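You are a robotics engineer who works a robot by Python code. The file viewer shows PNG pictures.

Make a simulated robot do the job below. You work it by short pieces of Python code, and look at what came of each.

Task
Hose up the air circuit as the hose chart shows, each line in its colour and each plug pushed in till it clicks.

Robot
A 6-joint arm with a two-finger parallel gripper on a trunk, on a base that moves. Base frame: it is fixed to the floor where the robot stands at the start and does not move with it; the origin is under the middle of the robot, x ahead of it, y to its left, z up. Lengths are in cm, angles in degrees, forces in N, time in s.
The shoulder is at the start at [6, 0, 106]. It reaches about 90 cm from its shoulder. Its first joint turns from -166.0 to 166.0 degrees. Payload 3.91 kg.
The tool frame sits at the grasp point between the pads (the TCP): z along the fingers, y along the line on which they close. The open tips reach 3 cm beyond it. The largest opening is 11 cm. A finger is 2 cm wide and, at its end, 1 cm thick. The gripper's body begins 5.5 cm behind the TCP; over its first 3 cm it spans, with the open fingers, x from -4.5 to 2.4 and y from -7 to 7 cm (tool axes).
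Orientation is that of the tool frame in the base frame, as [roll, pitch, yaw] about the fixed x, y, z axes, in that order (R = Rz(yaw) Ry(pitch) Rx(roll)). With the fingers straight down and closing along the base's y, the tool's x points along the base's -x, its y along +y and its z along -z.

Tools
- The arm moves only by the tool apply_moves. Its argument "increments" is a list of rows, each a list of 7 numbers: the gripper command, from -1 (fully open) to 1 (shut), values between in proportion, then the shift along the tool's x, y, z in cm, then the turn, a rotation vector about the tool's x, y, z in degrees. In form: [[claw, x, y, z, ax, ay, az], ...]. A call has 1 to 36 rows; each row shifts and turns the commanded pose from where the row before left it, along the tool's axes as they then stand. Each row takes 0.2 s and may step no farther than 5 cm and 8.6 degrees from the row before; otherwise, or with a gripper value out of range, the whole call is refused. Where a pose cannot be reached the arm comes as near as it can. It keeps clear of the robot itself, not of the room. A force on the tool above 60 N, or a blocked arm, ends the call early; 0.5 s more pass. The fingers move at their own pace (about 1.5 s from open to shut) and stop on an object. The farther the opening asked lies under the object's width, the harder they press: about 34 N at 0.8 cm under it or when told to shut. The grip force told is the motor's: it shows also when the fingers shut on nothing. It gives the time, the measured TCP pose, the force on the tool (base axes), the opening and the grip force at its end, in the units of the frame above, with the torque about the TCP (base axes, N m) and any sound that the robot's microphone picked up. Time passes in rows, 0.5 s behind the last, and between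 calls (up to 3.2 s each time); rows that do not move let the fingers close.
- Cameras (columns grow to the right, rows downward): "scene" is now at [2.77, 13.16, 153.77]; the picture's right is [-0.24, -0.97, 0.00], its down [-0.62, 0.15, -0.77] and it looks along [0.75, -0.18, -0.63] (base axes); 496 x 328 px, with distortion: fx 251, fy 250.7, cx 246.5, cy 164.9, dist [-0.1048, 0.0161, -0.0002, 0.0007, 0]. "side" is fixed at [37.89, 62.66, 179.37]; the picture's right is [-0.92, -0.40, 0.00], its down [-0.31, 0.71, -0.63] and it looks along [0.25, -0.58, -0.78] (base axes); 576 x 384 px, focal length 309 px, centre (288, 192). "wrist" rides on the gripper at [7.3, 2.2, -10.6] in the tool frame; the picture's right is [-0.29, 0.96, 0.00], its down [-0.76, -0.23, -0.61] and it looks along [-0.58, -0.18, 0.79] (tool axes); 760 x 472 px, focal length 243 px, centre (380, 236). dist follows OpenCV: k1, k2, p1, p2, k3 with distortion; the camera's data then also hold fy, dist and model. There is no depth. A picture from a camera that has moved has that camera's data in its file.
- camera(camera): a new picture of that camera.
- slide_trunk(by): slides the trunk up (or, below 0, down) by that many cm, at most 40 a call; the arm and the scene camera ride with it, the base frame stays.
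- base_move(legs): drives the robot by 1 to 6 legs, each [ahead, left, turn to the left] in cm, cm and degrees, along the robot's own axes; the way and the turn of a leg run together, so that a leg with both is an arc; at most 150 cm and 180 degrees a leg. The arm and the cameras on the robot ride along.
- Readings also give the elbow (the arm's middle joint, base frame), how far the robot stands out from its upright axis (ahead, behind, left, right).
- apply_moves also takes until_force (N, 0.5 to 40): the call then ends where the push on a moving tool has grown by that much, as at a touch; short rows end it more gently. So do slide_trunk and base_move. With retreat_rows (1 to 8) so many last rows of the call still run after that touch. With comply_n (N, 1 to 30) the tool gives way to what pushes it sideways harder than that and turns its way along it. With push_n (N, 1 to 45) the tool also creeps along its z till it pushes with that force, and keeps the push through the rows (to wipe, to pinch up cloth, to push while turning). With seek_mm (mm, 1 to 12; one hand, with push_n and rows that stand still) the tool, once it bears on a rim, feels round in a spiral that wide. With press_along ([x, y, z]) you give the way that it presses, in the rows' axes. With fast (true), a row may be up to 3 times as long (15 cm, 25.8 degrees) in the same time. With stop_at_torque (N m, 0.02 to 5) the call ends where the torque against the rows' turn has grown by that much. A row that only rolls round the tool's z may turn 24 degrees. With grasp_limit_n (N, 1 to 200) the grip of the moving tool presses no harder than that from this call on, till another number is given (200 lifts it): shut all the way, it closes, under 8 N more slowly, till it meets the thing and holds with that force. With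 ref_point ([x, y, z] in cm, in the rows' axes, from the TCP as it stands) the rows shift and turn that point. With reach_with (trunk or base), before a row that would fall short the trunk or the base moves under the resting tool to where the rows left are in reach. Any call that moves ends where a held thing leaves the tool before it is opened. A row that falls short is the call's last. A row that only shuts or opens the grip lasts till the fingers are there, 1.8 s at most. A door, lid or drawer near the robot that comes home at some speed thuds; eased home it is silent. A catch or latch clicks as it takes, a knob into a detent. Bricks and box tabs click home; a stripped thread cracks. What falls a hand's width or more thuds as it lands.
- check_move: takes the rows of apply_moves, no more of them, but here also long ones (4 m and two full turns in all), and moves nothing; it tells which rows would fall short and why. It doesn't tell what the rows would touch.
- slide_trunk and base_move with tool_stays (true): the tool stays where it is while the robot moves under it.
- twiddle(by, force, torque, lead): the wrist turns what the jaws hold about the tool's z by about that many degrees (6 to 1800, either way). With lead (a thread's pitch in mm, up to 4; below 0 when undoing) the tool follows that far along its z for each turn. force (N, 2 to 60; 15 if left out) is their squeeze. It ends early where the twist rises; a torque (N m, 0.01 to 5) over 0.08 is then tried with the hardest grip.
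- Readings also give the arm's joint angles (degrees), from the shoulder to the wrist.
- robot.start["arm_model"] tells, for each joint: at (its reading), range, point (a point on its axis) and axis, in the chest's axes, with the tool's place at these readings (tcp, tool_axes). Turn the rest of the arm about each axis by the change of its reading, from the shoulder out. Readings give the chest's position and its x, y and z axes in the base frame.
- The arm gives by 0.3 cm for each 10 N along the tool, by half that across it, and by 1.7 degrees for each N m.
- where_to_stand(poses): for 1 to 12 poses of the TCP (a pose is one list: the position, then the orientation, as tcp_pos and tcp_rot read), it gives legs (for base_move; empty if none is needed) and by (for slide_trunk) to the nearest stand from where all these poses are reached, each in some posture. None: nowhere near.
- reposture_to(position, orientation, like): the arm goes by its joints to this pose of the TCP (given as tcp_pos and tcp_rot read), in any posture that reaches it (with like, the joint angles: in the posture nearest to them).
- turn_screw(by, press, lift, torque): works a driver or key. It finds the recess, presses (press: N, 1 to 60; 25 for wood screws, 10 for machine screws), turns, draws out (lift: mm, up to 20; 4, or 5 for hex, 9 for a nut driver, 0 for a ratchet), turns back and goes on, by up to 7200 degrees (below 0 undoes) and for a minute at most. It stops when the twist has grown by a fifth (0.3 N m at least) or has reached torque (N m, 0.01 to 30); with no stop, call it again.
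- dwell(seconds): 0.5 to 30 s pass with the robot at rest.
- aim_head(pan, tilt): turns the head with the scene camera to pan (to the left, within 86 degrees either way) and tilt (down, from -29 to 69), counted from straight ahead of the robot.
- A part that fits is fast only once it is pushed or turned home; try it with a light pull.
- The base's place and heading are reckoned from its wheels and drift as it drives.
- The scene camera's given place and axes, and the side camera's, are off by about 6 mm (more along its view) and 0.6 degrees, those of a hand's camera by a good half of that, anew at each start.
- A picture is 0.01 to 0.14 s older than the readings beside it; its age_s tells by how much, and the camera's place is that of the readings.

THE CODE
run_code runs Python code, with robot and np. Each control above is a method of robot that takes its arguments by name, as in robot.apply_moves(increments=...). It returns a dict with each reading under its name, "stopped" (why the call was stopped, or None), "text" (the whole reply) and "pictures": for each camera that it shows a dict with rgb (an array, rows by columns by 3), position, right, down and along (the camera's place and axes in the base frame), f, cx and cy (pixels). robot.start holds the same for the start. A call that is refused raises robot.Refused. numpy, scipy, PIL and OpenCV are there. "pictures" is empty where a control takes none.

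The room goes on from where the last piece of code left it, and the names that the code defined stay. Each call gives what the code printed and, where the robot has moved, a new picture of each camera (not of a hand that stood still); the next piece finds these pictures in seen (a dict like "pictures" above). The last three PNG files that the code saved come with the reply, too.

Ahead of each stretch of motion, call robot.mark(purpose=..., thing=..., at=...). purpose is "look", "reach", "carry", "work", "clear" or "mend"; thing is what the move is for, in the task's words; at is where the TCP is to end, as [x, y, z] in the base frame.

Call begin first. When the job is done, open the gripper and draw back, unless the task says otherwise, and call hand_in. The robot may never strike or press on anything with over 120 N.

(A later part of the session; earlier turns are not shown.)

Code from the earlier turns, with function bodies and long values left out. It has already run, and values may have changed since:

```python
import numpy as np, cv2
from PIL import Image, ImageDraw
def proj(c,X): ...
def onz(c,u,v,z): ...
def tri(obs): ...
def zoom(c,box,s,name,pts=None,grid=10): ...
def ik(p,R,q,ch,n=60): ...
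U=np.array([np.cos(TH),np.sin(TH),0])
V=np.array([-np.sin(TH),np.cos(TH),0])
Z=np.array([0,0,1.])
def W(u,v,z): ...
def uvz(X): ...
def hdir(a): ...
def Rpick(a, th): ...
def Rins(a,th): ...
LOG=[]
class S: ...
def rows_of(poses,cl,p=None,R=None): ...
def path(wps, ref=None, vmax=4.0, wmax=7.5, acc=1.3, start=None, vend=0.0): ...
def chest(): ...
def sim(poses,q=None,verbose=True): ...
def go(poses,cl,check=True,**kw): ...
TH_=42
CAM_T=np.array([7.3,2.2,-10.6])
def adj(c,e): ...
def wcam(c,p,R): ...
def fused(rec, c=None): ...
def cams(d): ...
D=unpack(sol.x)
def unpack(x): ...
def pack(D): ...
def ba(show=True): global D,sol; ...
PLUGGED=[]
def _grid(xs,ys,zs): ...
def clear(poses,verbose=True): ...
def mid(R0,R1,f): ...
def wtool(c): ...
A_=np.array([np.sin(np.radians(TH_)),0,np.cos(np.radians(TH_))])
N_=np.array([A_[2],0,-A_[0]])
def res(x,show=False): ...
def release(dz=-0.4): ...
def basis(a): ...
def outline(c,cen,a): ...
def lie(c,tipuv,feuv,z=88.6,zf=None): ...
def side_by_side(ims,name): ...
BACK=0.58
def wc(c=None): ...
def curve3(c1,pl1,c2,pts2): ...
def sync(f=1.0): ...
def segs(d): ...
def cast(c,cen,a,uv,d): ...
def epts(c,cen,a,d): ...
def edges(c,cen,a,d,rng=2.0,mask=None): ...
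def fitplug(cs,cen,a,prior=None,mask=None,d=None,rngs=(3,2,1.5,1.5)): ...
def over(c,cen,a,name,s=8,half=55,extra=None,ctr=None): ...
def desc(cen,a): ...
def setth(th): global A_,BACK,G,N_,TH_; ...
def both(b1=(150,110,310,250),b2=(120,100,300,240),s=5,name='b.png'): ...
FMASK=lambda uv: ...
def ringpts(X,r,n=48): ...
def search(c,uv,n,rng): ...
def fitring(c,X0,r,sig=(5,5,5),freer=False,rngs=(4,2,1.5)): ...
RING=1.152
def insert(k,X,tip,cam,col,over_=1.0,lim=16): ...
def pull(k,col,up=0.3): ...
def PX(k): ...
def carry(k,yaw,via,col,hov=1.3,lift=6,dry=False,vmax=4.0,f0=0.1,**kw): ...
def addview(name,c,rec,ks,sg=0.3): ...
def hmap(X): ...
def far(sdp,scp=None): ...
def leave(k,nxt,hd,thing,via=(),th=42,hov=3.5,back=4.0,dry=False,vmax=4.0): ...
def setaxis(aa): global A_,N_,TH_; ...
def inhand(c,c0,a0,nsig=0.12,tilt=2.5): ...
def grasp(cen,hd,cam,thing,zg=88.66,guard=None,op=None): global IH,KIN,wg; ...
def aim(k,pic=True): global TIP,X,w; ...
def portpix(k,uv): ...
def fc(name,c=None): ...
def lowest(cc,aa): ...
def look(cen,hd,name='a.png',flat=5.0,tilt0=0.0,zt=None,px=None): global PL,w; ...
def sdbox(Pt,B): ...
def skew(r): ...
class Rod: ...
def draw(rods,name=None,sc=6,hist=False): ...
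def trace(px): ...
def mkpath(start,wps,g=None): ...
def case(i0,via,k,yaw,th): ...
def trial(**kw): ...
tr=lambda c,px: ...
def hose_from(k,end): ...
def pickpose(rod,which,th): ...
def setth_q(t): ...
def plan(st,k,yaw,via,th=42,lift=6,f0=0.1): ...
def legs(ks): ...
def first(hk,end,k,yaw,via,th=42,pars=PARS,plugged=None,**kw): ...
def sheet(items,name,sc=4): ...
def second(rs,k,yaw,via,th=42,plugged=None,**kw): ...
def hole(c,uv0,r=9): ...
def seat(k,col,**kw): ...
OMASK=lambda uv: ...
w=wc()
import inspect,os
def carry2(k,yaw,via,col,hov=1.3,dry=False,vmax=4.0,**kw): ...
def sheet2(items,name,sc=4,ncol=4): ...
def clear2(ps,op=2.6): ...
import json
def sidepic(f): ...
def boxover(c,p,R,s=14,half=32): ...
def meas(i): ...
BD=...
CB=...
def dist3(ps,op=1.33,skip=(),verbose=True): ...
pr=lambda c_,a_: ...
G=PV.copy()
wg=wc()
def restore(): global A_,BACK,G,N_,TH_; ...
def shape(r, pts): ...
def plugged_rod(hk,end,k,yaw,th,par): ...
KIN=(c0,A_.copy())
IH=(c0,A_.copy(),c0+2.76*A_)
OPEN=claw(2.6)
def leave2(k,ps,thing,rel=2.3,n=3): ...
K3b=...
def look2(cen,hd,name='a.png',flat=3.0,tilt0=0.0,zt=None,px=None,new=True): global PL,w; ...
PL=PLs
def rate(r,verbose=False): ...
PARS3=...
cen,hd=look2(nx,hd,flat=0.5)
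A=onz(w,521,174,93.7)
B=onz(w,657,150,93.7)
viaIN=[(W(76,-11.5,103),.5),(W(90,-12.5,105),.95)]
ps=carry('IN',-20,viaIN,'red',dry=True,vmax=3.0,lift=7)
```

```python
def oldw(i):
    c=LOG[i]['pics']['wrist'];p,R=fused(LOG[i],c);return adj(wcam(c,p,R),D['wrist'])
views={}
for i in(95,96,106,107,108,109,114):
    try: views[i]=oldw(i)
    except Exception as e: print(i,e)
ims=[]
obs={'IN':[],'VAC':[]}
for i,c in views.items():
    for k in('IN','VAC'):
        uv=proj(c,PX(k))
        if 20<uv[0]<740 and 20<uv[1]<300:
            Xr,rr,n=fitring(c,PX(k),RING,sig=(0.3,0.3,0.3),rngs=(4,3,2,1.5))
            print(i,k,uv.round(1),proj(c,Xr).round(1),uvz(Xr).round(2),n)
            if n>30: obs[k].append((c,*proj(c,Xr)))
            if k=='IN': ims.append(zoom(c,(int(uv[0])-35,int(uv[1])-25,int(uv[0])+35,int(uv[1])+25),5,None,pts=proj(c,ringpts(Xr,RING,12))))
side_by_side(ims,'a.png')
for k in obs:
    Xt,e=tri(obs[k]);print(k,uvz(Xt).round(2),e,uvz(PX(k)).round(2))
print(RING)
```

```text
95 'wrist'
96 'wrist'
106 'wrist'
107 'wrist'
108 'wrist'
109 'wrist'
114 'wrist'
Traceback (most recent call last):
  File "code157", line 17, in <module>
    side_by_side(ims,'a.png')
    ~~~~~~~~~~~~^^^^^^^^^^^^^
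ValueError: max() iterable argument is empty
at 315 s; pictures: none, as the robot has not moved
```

```python
fs=sorted([f for f in os.listdir('pics') if f.endswith('wrist.json')])[-60:]
j=json.load(open('pics/'+fs[-1]));print(j)
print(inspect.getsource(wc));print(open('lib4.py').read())
def loadw(f):
    j=json.load(open('pics/'+f));c={k:(np.array(v) if isinstance(v,list) else v) for k,v in j.items()};c['rgb']=np.array(Image.open('pics/'+f.replace('.json','.png')).convert('RGB'));return c
for f in fs:
    c=loadw(f);pos=np.array(c['position'])
    d=[np.linalg.norm(meas(i)[0]+meas(i)[1]@CAM_T-pos) for i in range(90,len(LOG))];i=90+int(np.argmin(d));print(f,i,round(min(d),2),end=' | ')
```

```text
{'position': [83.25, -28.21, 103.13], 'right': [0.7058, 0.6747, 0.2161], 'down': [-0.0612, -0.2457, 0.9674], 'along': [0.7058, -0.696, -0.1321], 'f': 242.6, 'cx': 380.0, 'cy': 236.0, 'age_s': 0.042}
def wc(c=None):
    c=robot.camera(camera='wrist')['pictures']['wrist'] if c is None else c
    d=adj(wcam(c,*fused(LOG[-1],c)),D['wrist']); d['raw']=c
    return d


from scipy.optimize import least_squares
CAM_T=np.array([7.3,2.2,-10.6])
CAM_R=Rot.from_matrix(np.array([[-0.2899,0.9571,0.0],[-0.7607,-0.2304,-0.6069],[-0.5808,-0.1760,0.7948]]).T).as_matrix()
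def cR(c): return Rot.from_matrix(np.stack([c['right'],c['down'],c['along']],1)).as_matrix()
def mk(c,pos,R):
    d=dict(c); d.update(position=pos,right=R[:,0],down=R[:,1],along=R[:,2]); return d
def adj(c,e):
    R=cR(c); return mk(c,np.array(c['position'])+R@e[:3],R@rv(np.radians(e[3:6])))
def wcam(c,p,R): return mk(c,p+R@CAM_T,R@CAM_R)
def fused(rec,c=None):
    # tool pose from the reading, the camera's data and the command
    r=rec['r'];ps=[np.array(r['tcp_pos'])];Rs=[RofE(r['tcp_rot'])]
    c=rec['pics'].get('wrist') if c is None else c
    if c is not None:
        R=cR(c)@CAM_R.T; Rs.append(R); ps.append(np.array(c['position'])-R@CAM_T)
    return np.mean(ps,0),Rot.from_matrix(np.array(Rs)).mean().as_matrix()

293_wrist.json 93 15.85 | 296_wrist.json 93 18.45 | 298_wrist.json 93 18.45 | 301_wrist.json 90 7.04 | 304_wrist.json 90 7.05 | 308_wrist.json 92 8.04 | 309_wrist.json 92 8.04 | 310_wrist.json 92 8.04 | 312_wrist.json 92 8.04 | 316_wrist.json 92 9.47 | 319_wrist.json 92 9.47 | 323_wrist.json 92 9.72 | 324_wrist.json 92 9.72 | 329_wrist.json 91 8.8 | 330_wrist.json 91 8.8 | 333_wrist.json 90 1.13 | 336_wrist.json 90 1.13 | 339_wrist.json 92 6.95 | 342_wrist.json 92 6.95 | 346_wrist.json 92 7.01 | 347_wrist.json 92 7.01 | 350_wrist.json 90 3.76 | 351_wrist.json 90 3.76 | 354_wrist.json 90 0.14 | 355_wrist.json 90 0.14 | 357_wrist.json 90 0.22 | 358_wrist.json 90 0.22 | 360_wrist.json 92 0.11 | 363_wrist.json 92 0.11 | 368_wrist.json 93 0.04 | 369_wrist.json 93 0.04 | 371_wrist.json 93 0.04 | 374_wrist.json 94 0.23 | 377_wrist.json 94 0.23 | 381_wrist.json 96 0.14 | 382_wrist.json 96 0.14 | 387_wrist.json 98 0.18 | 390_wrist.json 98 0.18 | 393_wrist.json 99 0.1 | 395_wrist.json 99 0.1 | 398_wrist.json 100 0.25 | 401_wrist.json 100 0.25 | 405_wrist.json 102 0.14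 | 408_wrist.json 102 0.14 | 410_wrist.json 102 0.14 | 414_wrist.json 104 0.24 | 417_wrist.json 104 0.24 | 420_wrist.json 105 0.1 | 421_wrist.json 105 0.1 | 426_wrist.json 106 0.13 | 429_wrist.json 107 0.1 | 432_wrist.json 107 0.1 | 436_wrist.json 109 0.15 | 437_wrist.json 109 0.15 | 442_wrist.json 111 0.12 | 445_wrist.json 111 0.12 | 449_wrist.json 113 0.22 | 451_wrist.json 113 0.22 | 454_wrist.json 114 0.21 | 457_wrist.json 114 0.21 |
at 315 s; pictures: none, as the robot has not moved
```

```python
def oldw(f,i):
    c=loadw(f);p,R=fused(LOG[i],c);return adj(wcam(c,p,R),D['wrist'])
views={'106':oldw('426_wrist.json',106),'107':oldw('429_wrist.json',107),'109':oldw('436_wrist.json',109),'now':w}
ims=[];obs={'IN':[],'VAC':[]}
for i,c in views.items():
    for k in('IN','VAC'):
        uv=proj(c,PX(k))
        if 20<uv[0]<740 and 20<uv[1]<300:
            Xr,rr,n=fitring(c,PX(k),RING,sig=(0.3,0.3,0.3),rngs=(4,3,2,1.5))
            print(i,k,uv.round(1),proj(c,Xr).round(1),uvz(Xr).round(2),n)
            if n>30 and i!='106': obs[k].append((c,*proj(c,Xr)))
            if k=='IN': ims.append(zoom(c,(int(uv[0])-35,int(uv[1])-25,int(uv[0])+35,int(uv[1])+25),6,None,pts=proj(c,ringpts(Xr,RING,12))))
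side_by_side(ims,'a.png')
for k in obs:
    if len(obs[k])>1: Xt,e=tri(obs[k]);print(k,uvz(Xt).round(2),e,uvz(PX(k)).round(2))
print(RING)
for k in('V6','V7'):
    o_=[(c,*proj(c,fitring(c,PX(k),RING,sig=(0.3,0.3,0.3),rngs=(4,3,2,1.5))[0])) for c in(views['107'],oldw('374_wrist.json',94))]
    print(k,uvz(tri(o_)[0]).round(2),uvz(PX(k)).round(2))
```

```text
106 IN [265.7 198.2] [266.4 197.5] [100.27 -14.    95.14] 45
106 VAC [232.7 206.1] [233.9 205.5] [100.52 -20.56  94.97] 43
107 IN [ 81.9 206. ] [ 81.4 203.9] [100.41 -14.16  95.02] 48
109 IN [ 84.6 241.8] [ 84.4 240. ] [100.45 -14.2   95.02] 48
now IN [375.1 139.8] [374.8 138.4] [100.29 -14.18  95.17] 48
now VAC [306.1 176.7] [306.  176.3] [100.28 -20.54  95.16] 48
IN [100.52 -14.3   94.99] [0.03, 0.01, 0.04] [100.53 -14.3   95.12]
1.152
V6 [100.89   4.05  95.8 ] [100.48   4.03  95.98]
V7 [100.89   0.11  95.79] [100.47   0.22  95.98]
at 315 s; pictures: a.png
```

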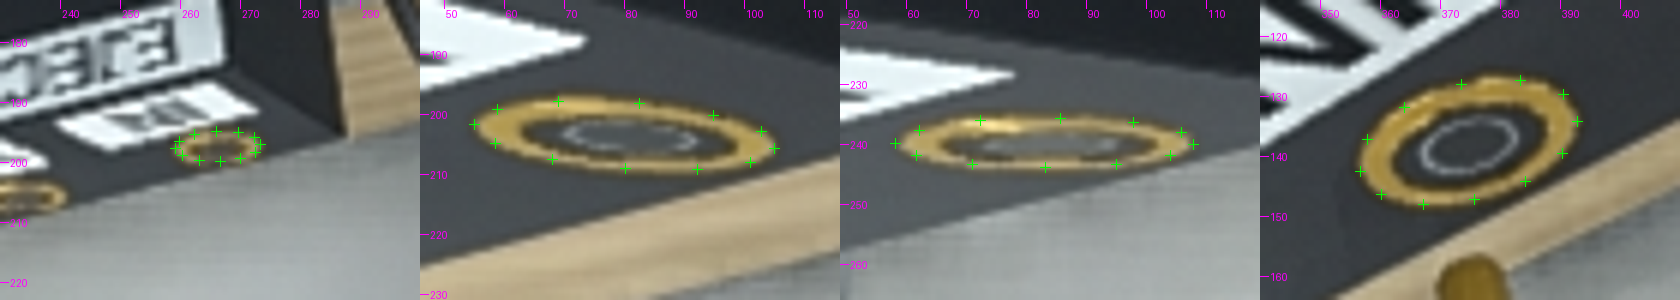

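```python
X=W(100.50,-14.285,95.03)
r=seat('IN','red',over_=0.9)
both((280,110,350,180),(300,150,370,220),s=11)
```

```text
shift [-0.32  0.44  0.  ] height 1.13
sim n 13 ok True min [20. 54. 41. -1. 32.  1.] max [20. 55. 46.  0. 38.  1.] step [1. 1. 2. 1. 1. 0.] end [20. 55. 46. -1. 32.  1.]
#115 t317.8 tcp(uvz) [ 98.12 -13.44  98.49] err [-0.02 -0.28  0.64] [ 0.2 -0.8 -0.5] F [-0.1  2.2 11. ] T [-0.03 -0.18  0.01] w 1.36 34.0 q [20.1 54.9 46.  -0.4 32.1  1.2] chestz 98.14 stop: None ["joints allow a turn about the tool's z of: [170.0, -170.0]", 'heard: snap', 'stops so far: 1, the hardest at 64 N']
short of seat by 0.0
#116 t318.7 tcp(uvz) [ 98.16 -13.47  98.51] err [ 0.01 -0.3  -0.59] [ 0.5 -0.2 -0.6] F [ 3.1 -0.6 -3.7] T [ 0.02 -0.12  0.02] w 1.36 34.1 q [20.1 54.8 45.5 -0.1 33.3  1. ] chestz 98.24 stop: None ["joints allow a turn about the tool's z of: [170.0, -170.0]", 'stops so far: 1, the hardest at 64 N']
rose by 0.02
at 319 s; pictures: scene, wrist, side, a.png, b.png
```

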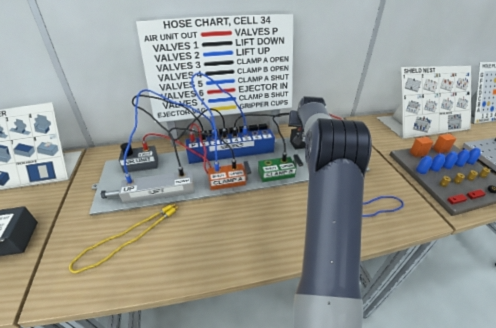

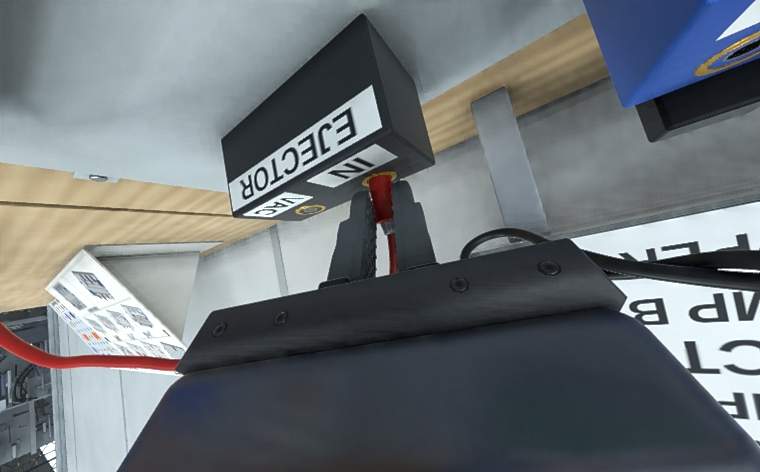

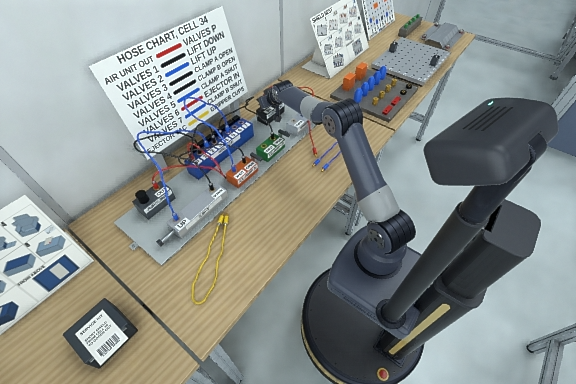

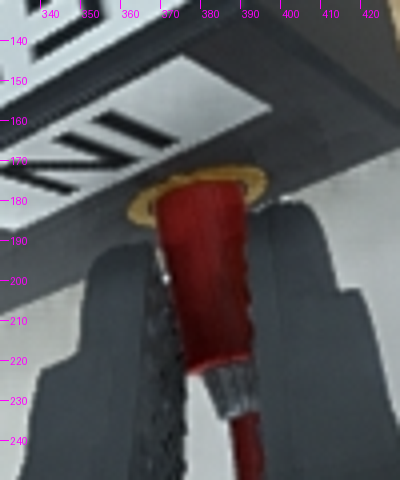

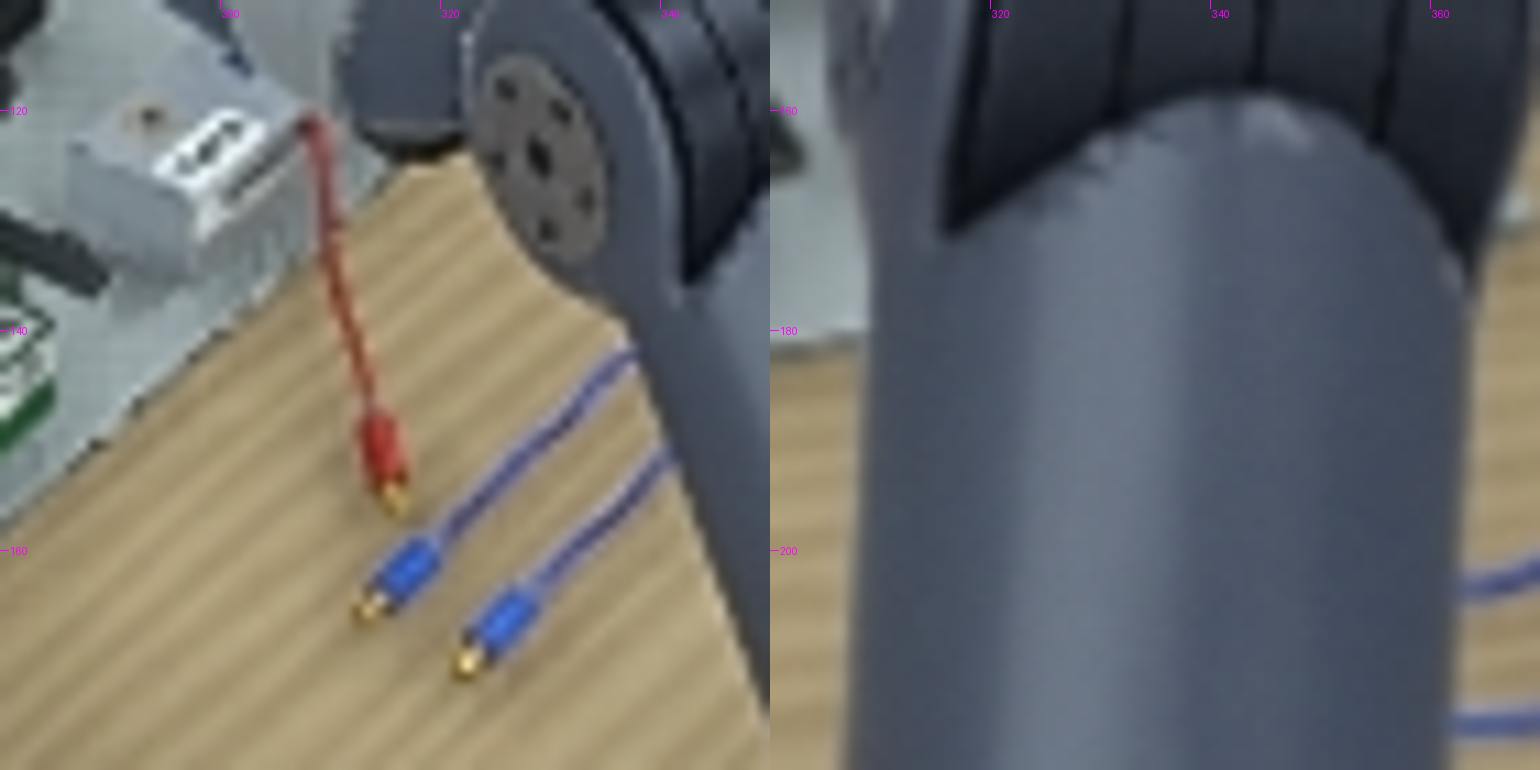

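```python
sd=fc('side');A=onz(sd,316.3,156.6,88.45);B=onz(sd,313.8,146,89.6);a=(A-B)/np.linalg.norm(A-B);nx=(A+B)/2-0.27*a;print(desc(nx,a),np.linalg.norm(A-B))
hd=float(np.degrees(np.arctan2(a@V,a@U)))
def leavepath(nxt,hd,via,th,tilt=0,hov=3.0,back=5,vmax=4.0):
    p_=S.seat.copy();R_=S.R.copy();setth(th);g0=p_+R_@G
    Rg=Rpick(hd,th+tilt);g=nxt-BACK*hdir(hd)
    wps=[(g0-R_[:,2]*back,R_)]+[(p,mid(R_,Rg,f)) for p,f in via]+[(g+Z*hov,Rg)]
    ps=path(wps,start=(p_,R_),vmax=vmax);dist3(ps[2:],2.6);ok,_=sim(ps)
    t=robot.check_move(increments=rows_of(ps,OPEN))['text'];print(t);assert ok and t=='every row is in reach'
    return ps
ps=leavepath(nx,hd,[(W(87,-10.5,105),0.1),(W(76,-10,101),0.6)],42,tilt=14)
r=leave2('IN',ps,"red hose (VALVES 6 line), second plug",rel=2.6)
cen,hd=look2(nx,hd,flat=6,tilt0=14)
both((230,50,390,200),(250,80,440,230))
```

```text
centre [ 69.9  -10.66  89.08] heading 136.6 tilt(tip down) 12.5 5.297271551161124
G [-0.62  0.    2.58] BACK 0.57
body/fingers/cam (dist,pose,box) [(4.96, 14, 9), (3.46, 14, 0), (6.69, 0, 26)]
sim n 17 ok True min [20. 29. 45. -1. 33.  1.] max [ 32.  56.  69.   7. 112.  13.] step [1. 6. 6. 1. 9. 1.] end [ 32.  56.  45.   7. 112.  13.]
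every row is in reach
#117 t319.5 tcp(uvz) [ 98.08 -13.43  98.49] err [-0.07 -0.27 -0.26] [ 0.5 -0.2 -0.4] F [ 0.3 -0.3 -0.1] T [-0.02 -0.03 -0.02] w 2.54 0.2 q [20.1 54.9 45.3 -0.2 33.5  1. ] chestz 98.22 stop: None ["joints allow a turn about the tool's z of: [170.0, -170.0]", 'stops so far: 1, the hardest at 64 N']
sim n 17 ok True min [20. 29. 45. -1. 33.  1.] max [ 32.  56.  69.   7. 112.  13.] step [1. 6. 6. 1. 9. 1.] end [ 32.  56.  45.   7. 112.  13.]
#118 t323.4 tcp(uvz) [ 71.13 -11.86  94.27] err [ 0.15 -0.18 -0.3 ] [ 0.3 -0.3 -0.1] F [ 0.  -0.6  0.6] T [-0.01 -0.   -0.02] w 2.54 0.0 q [ 31.8  56.6  44.7   7.7 111.9  12.7] chestz 98.22 stop: None ["joints allow a turn about the tool's z of: [160.0, -180.0]", 'stops so far: 1, the hardest at 64 N']
centre [ 69.87 -10.52  89.12] heading 137.1 tilt(tip down) 15.3 rms 0.52 n 78
at 323 s; pictures: scene, wrist, side, a.png, b.png
```

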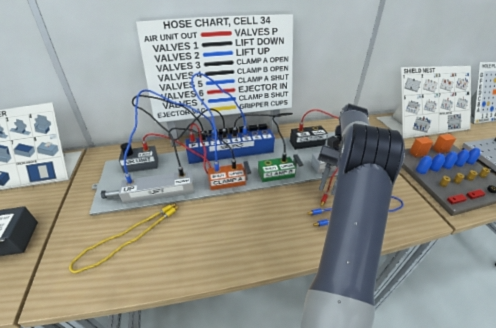

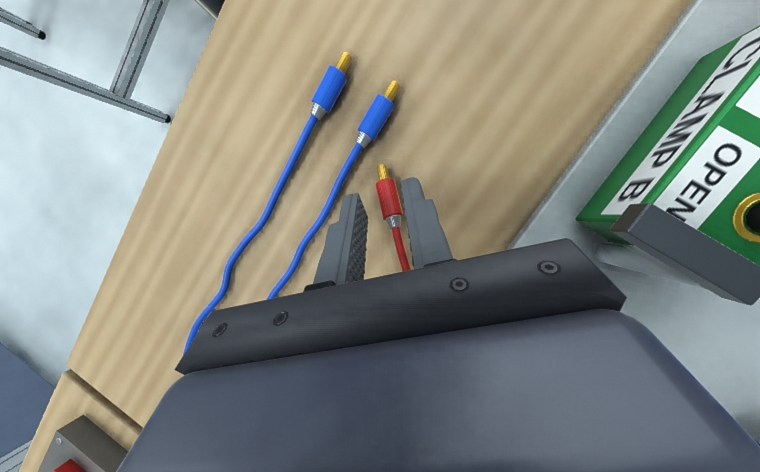

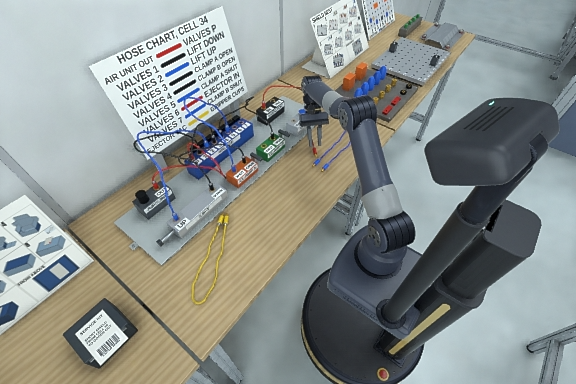

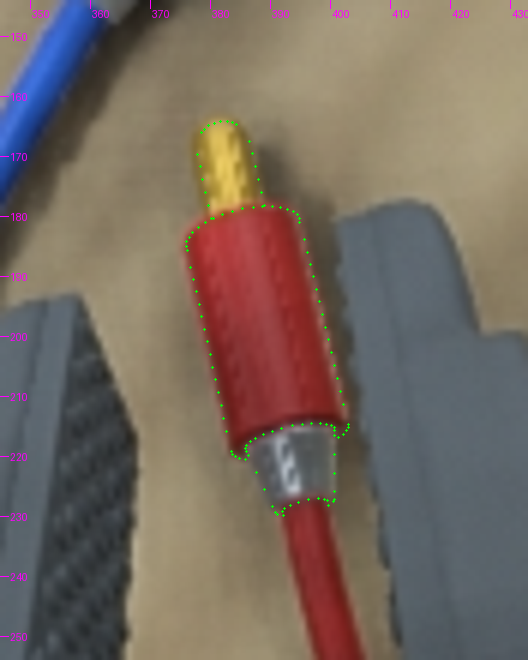

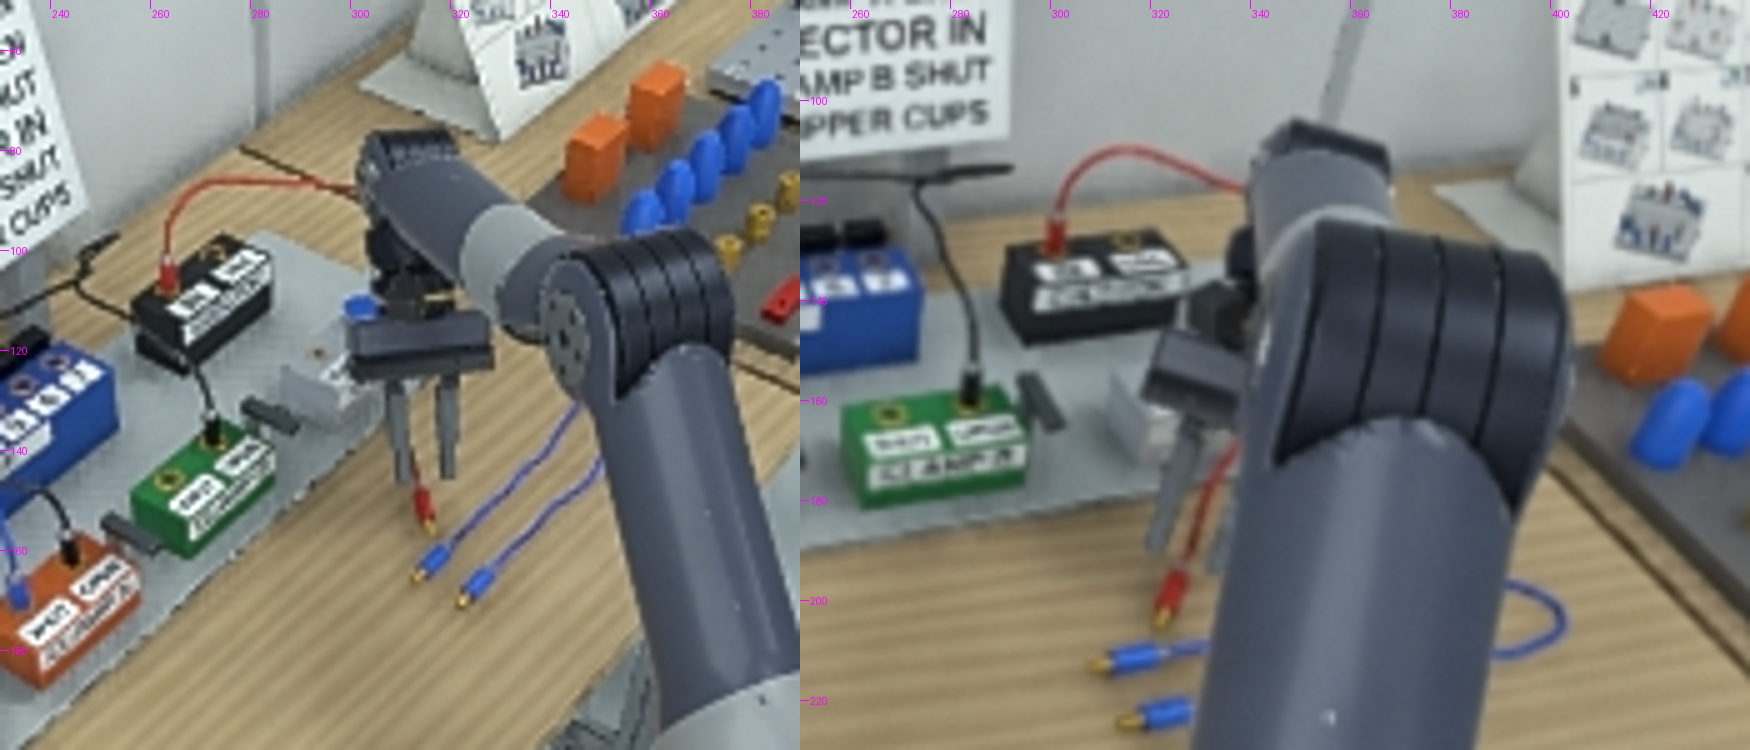

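```python
def grasp2(cam,thing,n=0.15,guard=None,op=None,hd=None,zmin=88.1):
    global wg,IH,KIN
    op=OPEN if op is None else op
    cc,aa=PL;tilt=-np.degrees(np.arcsin(aa[2]));hd=float(np.degrees(np.arctan2(aa@V,aa@U))) if hd is None else hd
    pf,Rf=fused(LOG[-1],cam['raw'])
    Rg=Rpick(hd,TH_+tilt);g=cc-BACK*aa-n*(Rg@N_)
    low=(g+Rg@(np.array([-1,0,3.])-G))[2];g[2]+=max(0,zmin-low)
    dist3([(g-Rg@G,Rg)],2.6)
    g=g+0.85*((S.p+S.R@G)-(pf+Rf@G))
    Rg=mid(Rg,S.R@Rf.T@Rg,0.6)
    h=(S.p+S.R@G)[2]-g[2]
    ps=path([(g+Z*h*0.45,Rg),(g,Rg)],vmax=2.0,acc=0.9,wmax=6)
    robot.mark(purpose="reach",thing=thing,at=list(ps[-1][0]))
    if guard:
        r=go(ps,op,until_force=guard); assert not r['stopped']
        r=go([ps[-1]],1.0,check=False)
    else:
        ps=ps+[ps[-1],ps[-1]]
        r=go(ps,[op]*(len(ps)-1)+[1.0])
    wg=wc();pf,Rf=fused(LOG[-1],wg['raw']);print('G',uvz(pf+Rf@G).round(2))
    assert 1.2<r['gripper_width']<1.5
    c0=Rf.T@(PL[0]-pf);a0=Rf.T@PL[1];a0[1]=0;a0/=np.linalg.norm(a0);setaxis(a0);KIN=(c0,a0)
    print('by kinematics: s %.2f n %.2f angle %.1f'%((c0-G)@A_,(c0-G)@N_,TH_))
    IH=inhand(wg,c0,a0); setaxis(IH[1]+a0)
    over(wtool(wg),IH[0],IH[1],'a.png',s=6,half=65,ctr=(380,178))
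    return r
SAVE=(TH_,G.copy(),A_.copy(),N_.copy(),BACK);PLs=PL
base=first('r2','a','IN',-20,[((76,-11.5,103),.5),((90,-12.5,105),.95)],pars=PARS3[:3],plugged=[k for k in PLUGGED if k!='IN'])
it2=[base]
for yaw,via in [(-3,[((70,-7,105),.6),((77,4,109.5),1),((87,5,105),1),((95.5,4.3,101.8),1)]),(-3,[((71,-9,108),.6),((78,4,114),1),((88,5,106),1),((95.5,4.3,101.8),1)]),(-3,[((70,-3,100),.6),((77,5,104),1),((87,5,103),1),((95.5,4.3,101.8),1)])]:
    it2.append(second(base,'V6',yaw,via))
sheet2(it2,'b.png');restore();PL=PLs
setth(43)
r=grasp2(w,"red hose (VALVES 6 line), second plug")
```

```text
r2 a IN -20 [[71.6, -12.1, 89.1, 133.7, 14.9], [73.0, -11.1, 89.2, 128.2, 16.1], [73.8, -13.5, 89.2, 129.1, 18.2]] min u 66.1
 then V6 -3 fmax [np.float64(0.3), np.float64(0.4), np.float64(0.3)] apex [[89.0, -5.0, 119.0], [86.0, -5.0, 116.0], [95.0, -5.0, 122.0]]
 then V6 -3 fmax [np.float64(0.3), np.float64(0.4), np.float64(0.3)] apex [[89.0, -5.0, 119.0], [86.0, -5.0, 116.0], [95.0, -5.0, 122.0]]
 then V6 -3 fmax [np.float64(0.3), np.float64(0.4), np.float64(0.3)] apex [[89.0, -5.0, 119.0], [86.0, -5.0, 116.0], [95.0, -5.0, 122.0]]
G [-0.62  0.    2.59] BACK 0.57
body/fingers/cam (dist,pose,box) [(3.63, 0, 6), (0.51, 0, 0), (9.96, 0, 9)]
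sim n 6 ok True min [ 31.  55.  45.   6. 105.  12.] max [ 32.  57.  50.   8. 112.  13.] step [0. 1. 3. 1. 3. 0.] end [ 31.  55.  50.   6. 105.  12.]
#119 t325.2 tcp(uvz) [ 70.89 -11.54  91.7 ] err [ 0.09 -0.19 -0.21] [ 0.4 -0.3 -0.3] F [-0.2 -0.  -0.4] T [ 0.   -0.01 -0.02] w 1.34 33.3 q [ 31.5  56.   49.7   6.8 105.2  11.8] chestz 98.21 stop: None ['mean force: [-0.06, 0.01, -0.18]', "joints allow a turn about the tool's z of: [160.0, -180.0]", 'stops so far: 1, the hardest at 64 N']
G [ 70.31 -10.99  89.17]
by kinematics: s 0.64 n 0.12 angle 43.0
in hand: centre s 0.58 n 0.16 | tip s 3.34 n 0.16 y 0.07 | angle 43.1 yaw 0.4 rms 0.40
at 325 s; pictures: scene, wrist, side, b.png, a.png
```

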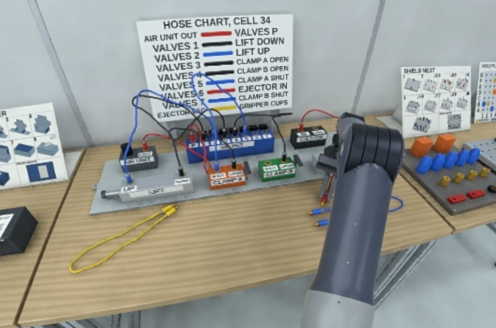

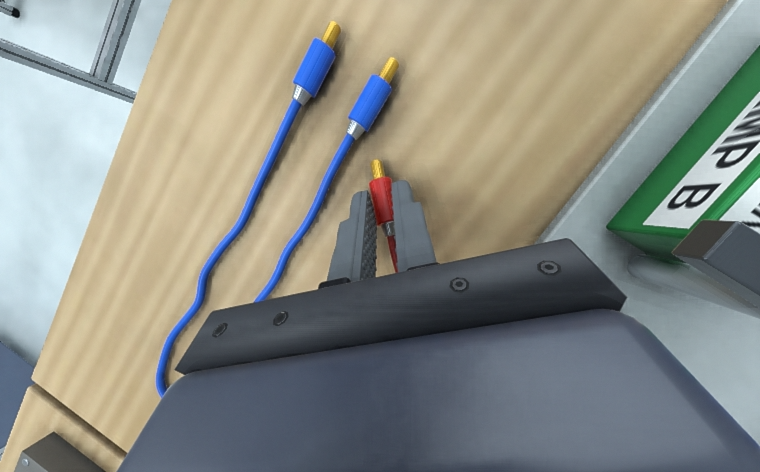

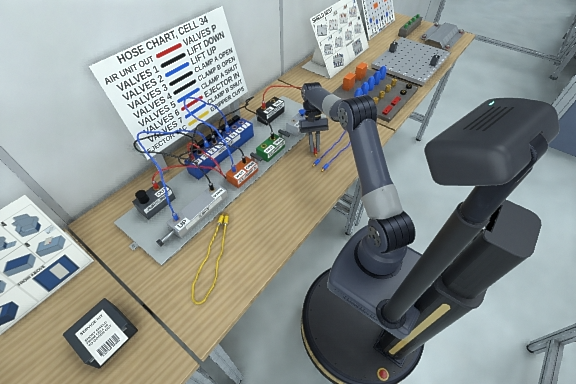

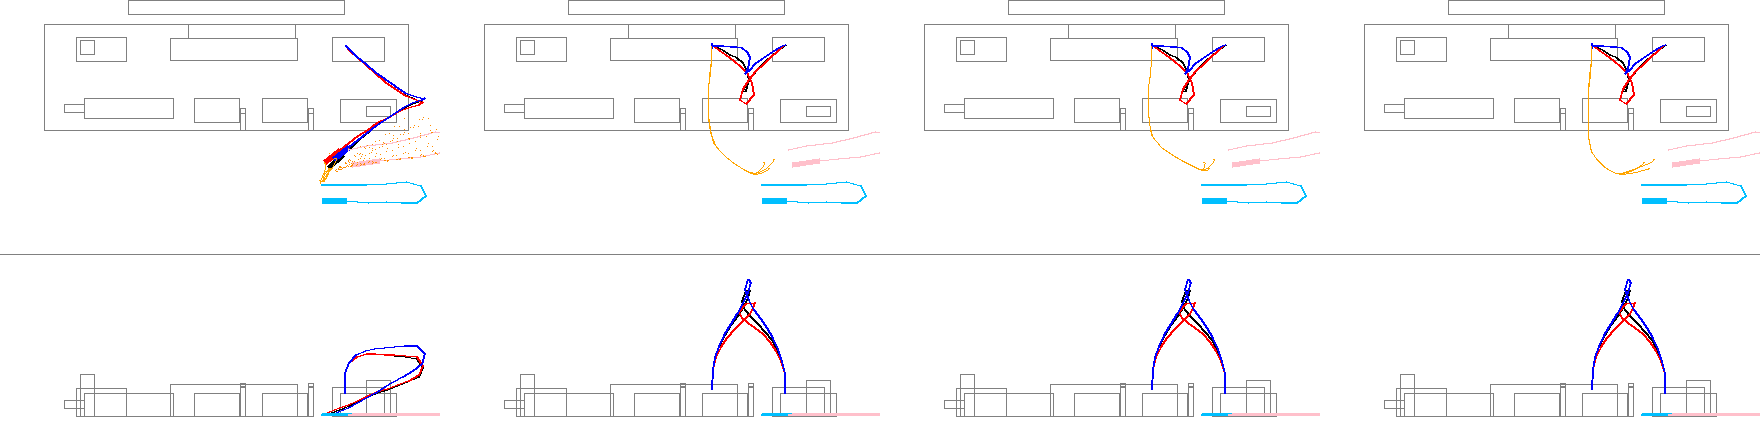

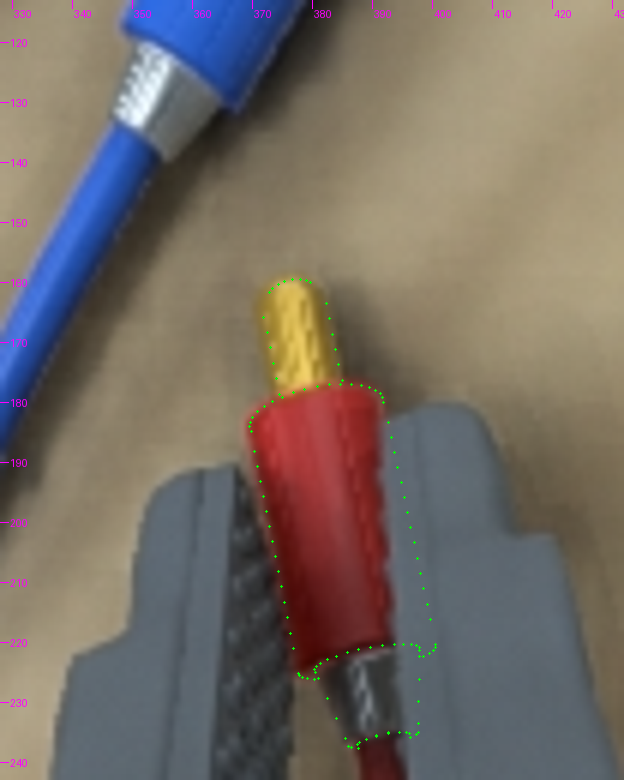

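```python
Ri=Rins(-4,TH_);R0=S.R.copy();g0=S.p+S.R@G
ps=path([(g0+Z*7,mid(R0,Ri,0.12)),(W(71,-6,105),mid(R0,Ri,.6)),(W(77,4.5,109),Ri)],vmax=3.5);dist3(ps[2:]);print(len(ps))
robot.mark(purpose="carry",thing="red hose plug to VALVES 6",at=list(ps[-1][0]))
r=go(ps,1.0)
both((190,40,370,200),(190,50,390,210))
```

```text
body/fingers/cam (dist,pose,box) [(7.09, 0, 9), (6.58, 0, 0), (16.03, 0, 9)]
15
sim n 15 ok True min [ 11.   7.  50.   5.  37. -12.] max [ 32.  56.  93.  10. 105.  12.] step [4. 5. 5. 1. 8. 3.] end [ 11.   7.  93.   8.  37. -11.]
#120 t329.4 tcp(uvz) [ 74.95   4.19 110.18] err [ 0.16 -0.46 -0.29] [ 0.7 -0.1 -0.6] F [ 0.6  0.1 -1. ] T [ 0.04  0.03 -0.03] w 1.34 34.1 q [ 11.9   8.   93.4   9.   36.  -12.1] chestz 98.18 stop: None ["joints allow a turn about the tool's z of: [180.0, -160.0]", 'stops so far: 1, the hardest at 64 N']
at 329 s; pictures: scene, wrist, side, b.png
```

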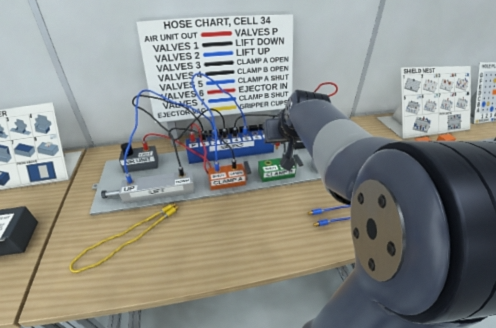

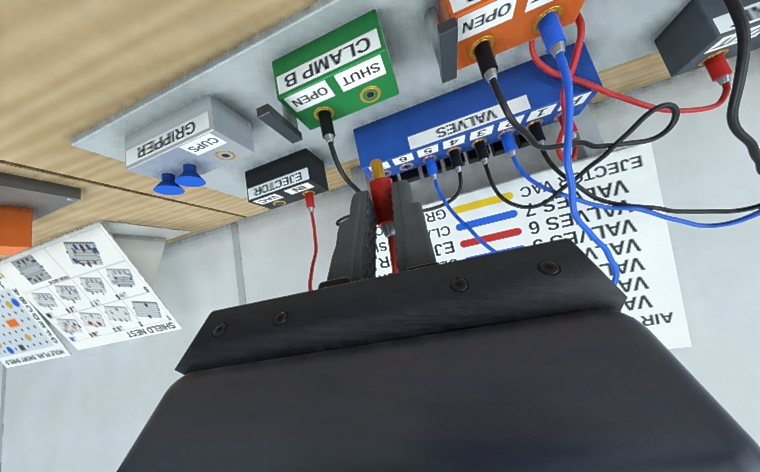

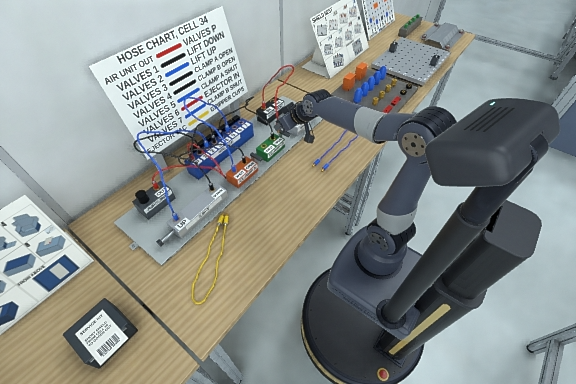

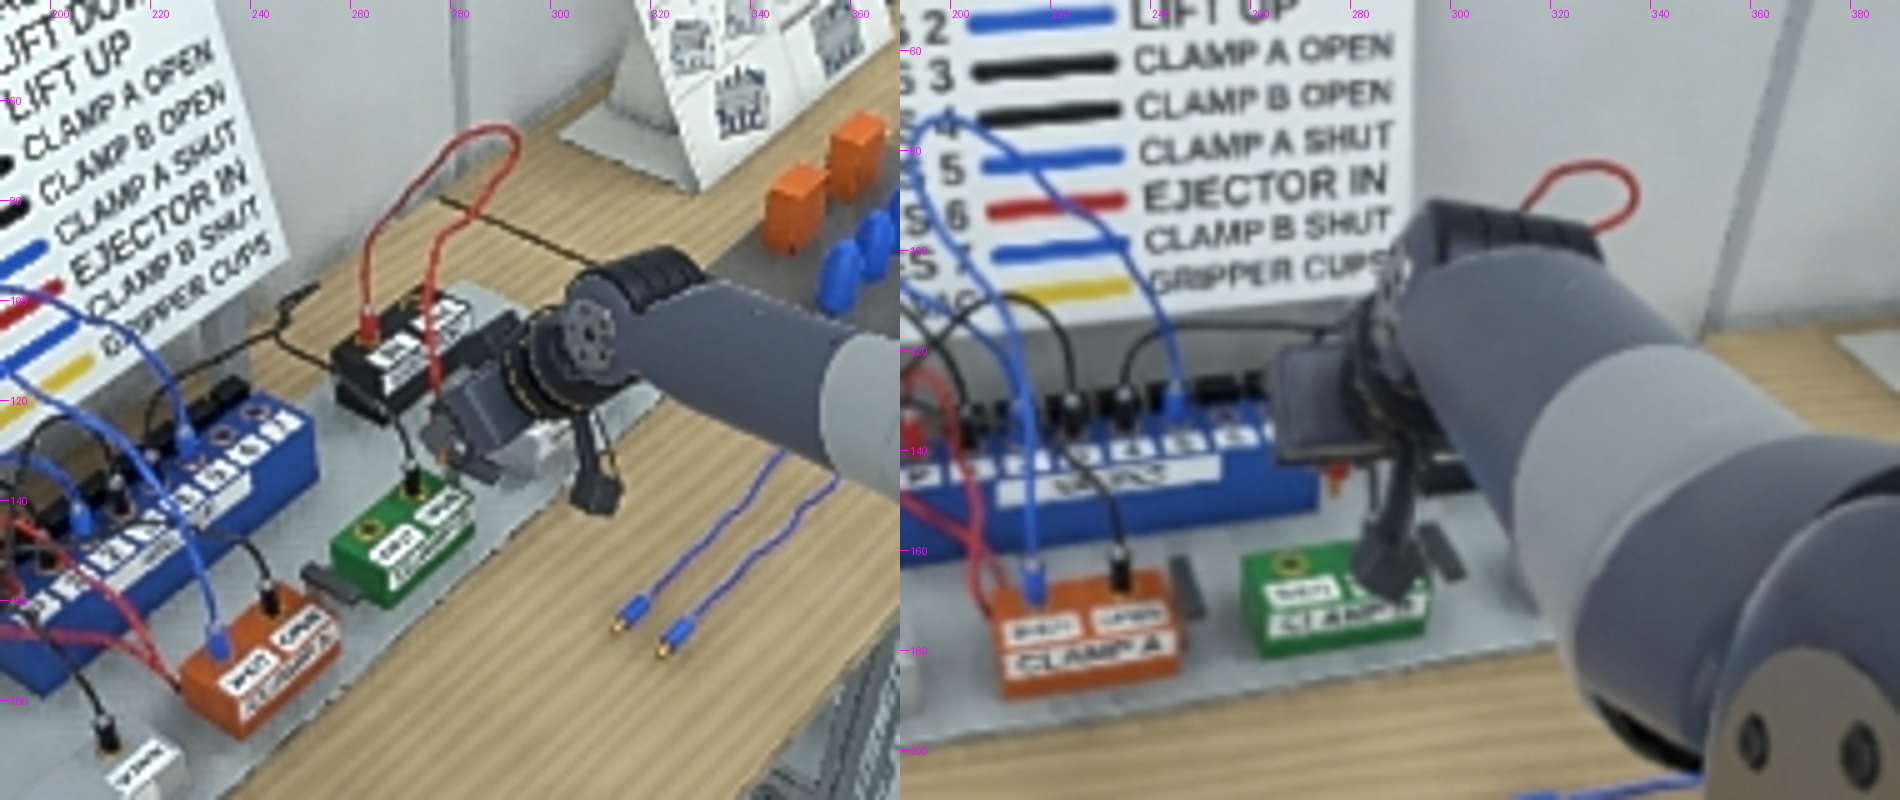

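```python
viaV=[(W(87,5.3,105),1),(W(95.5,4.6,101.9),1)]
ps=carry2('V6',-4,viaV,'red',dry=True,vmax=3.0);dist3(ps)
r=carry2('V6',-4,viaV,'red',vmax=3.0)
both((190,40,370,200),(190,50,390,210))
```

```text
clear [('body', 11.8, 5), ('cam', 8.9, 8), ('fing', 3.2, 10)]
sim n 11 ok True min [  7.   8.  50.   3.  33. -12.] max [12. 48. 93.  9. 39. -5.] step [1. 5. 7. 1. 2. 2.] end [ 7. 48. 50.  3. 39. -5.]
body/fingers/cam (dist,pose,box) [(7.94, 10, 27), (1.39, 10, 29), (7.87, 10, 7)]
clear [('body', 11.8, 5), ('cam', 8.9, 8), ('fing', 3.2, 10)]
sim n 11 ok True min [  7.   8.  50.   3.  33. -12.] max [12. 48. 93.  9. 39. -5.] step [1. 5. 7. 1. 2. 2.] end [ 7. 48. 50.  3. 39. -5.]
sim n 11 ok True min [  7.   8.  50.   3.  33. -12.] max [12. 48. 93.  9. 39. -5.] step [1. 5. 7. 1. 2. 2.] end [ 7. 48. 50.  3. 39. -5.]
#121 t332.5 tcp(uvz) [ 98.54   3.5  101.77] err [ 0.11 -0.61 -0.32] [ 0.7 -0.1 -0.6] F [-1.   0.3 -0.3] T [ 0.01 -0.02  0.02] w 1.34 34.4 q [ 7.9 48.1 50.4  4.2 38.4 -5.1] chestz 98.36 stop: None ["joints allow a turn about the tool's z of: [170.0, -160.0]", 'stops so far: 1, the hardest at 64 N']
in hand: centre s 0.61 n 0.14 | tip s 3.37 n 0.22 y 0.09 | angle 44.8 yaw 1.3 rms 0.42
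port [100.48   4.03  95.98] vs map [-0.   -0.   -0.01] r 1.155 n 48 tip [100.69   3.42  97.07] G [100.83   3.31 100.42]
at 334 s; pictures: scene, wrist, side, a.png, b.png
```

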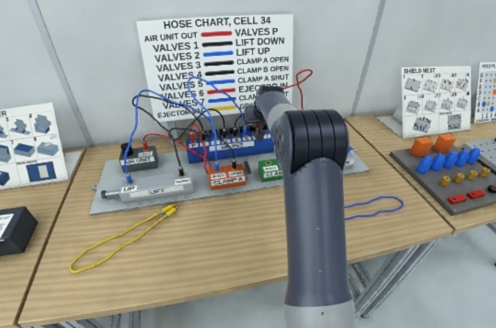

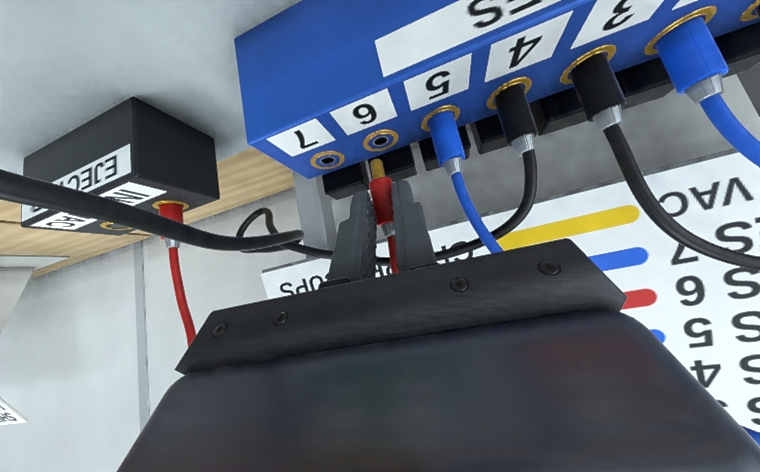

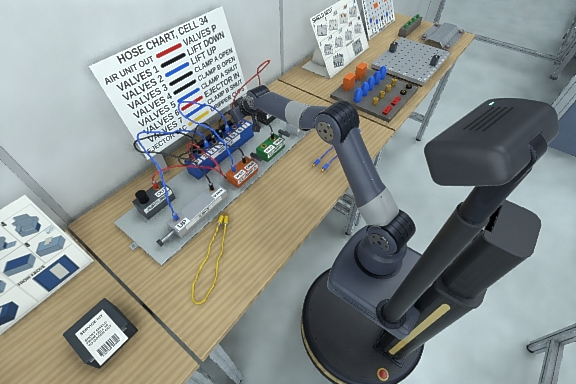

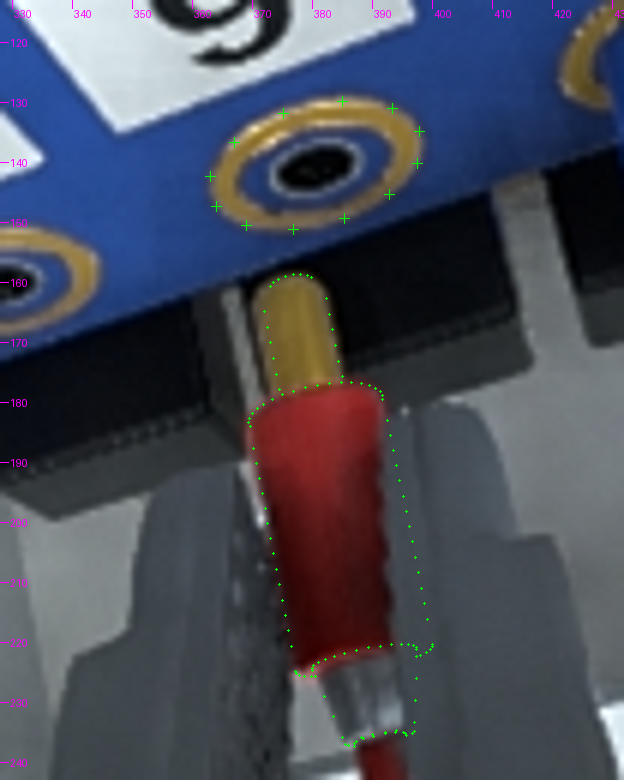

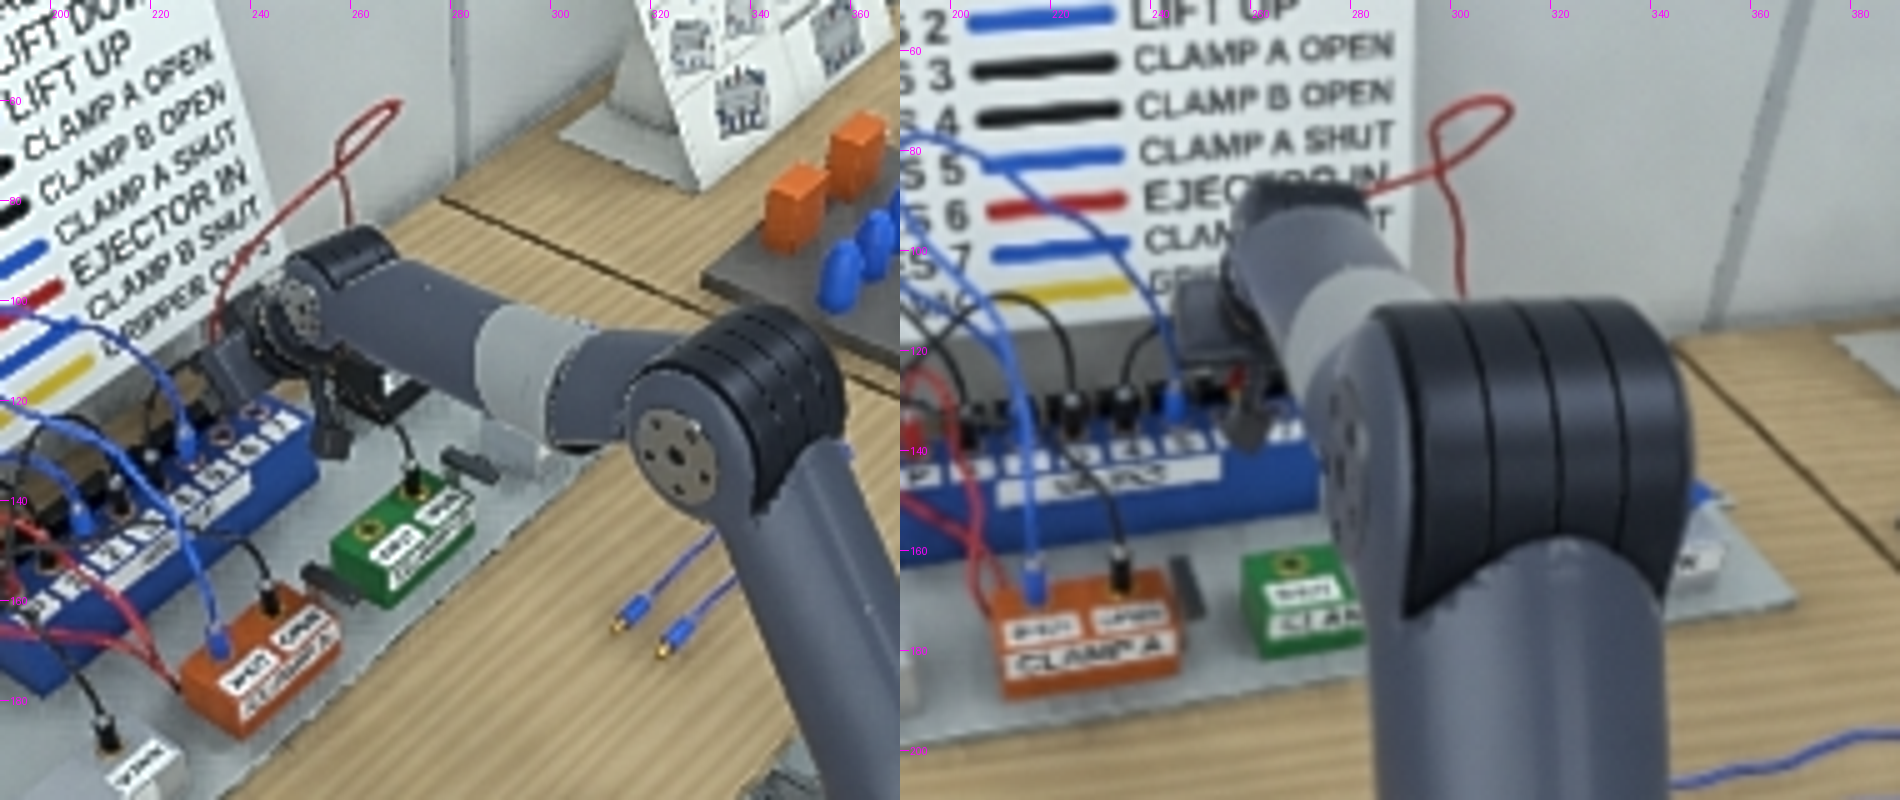

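```python
r=seat('V6','red',over_=0.9)
```

```text
shift [-0.36  0.62  0.  ] height 1.1
sim n 13 ok True min [ 7. 47. 50.  3. 33. -5.] max [ 8. 49. 55.  4. 38. -4.] step [1. 1. 1. 1. 1. 1.] end [ 7. 49. 55.  3. 33. -4.]
#122 t336.6 tcp(uvz) [98.26  4.22 99.39] err [ 0.2 -0.5  0.7] [ 0.3 -1.5 -0.5] F [ 0.8 -1.5 13.8] T [-0.16 -0.33 -0.02] w 1.34 34.4 q [ 7.2 48.2 55.3  3.6 32.  -4.4] chestz 98.23 stop: None ["joints allow a turn about the tool's z of: [170.0, -160.0]", 'heard: snap', 'stops so far: 1, the hardest at 64 N']
short of seat by -0.0
#123 t337.7 tcp(uvz) [98.36  4.26 99.43] err [ 0.3  -0.46 -0.51] [ 0.4 -0.1 -0.7] F [ 0.6 -1.4 -4.7] T [-0.09 -0.01 -0.1 ] w 1.34 33.9 q [ 7.2 48.5 53.9  3.4 34.6 -4.2] chestz 98.24 stop: None ["joints allow a turn about the tool's z of: [170.0, -160.0]", 'stops so far: 1, the hardest at 64 N']
rose by 0.04
at 338 s; pictures: scene, wrist, side, a.png
```

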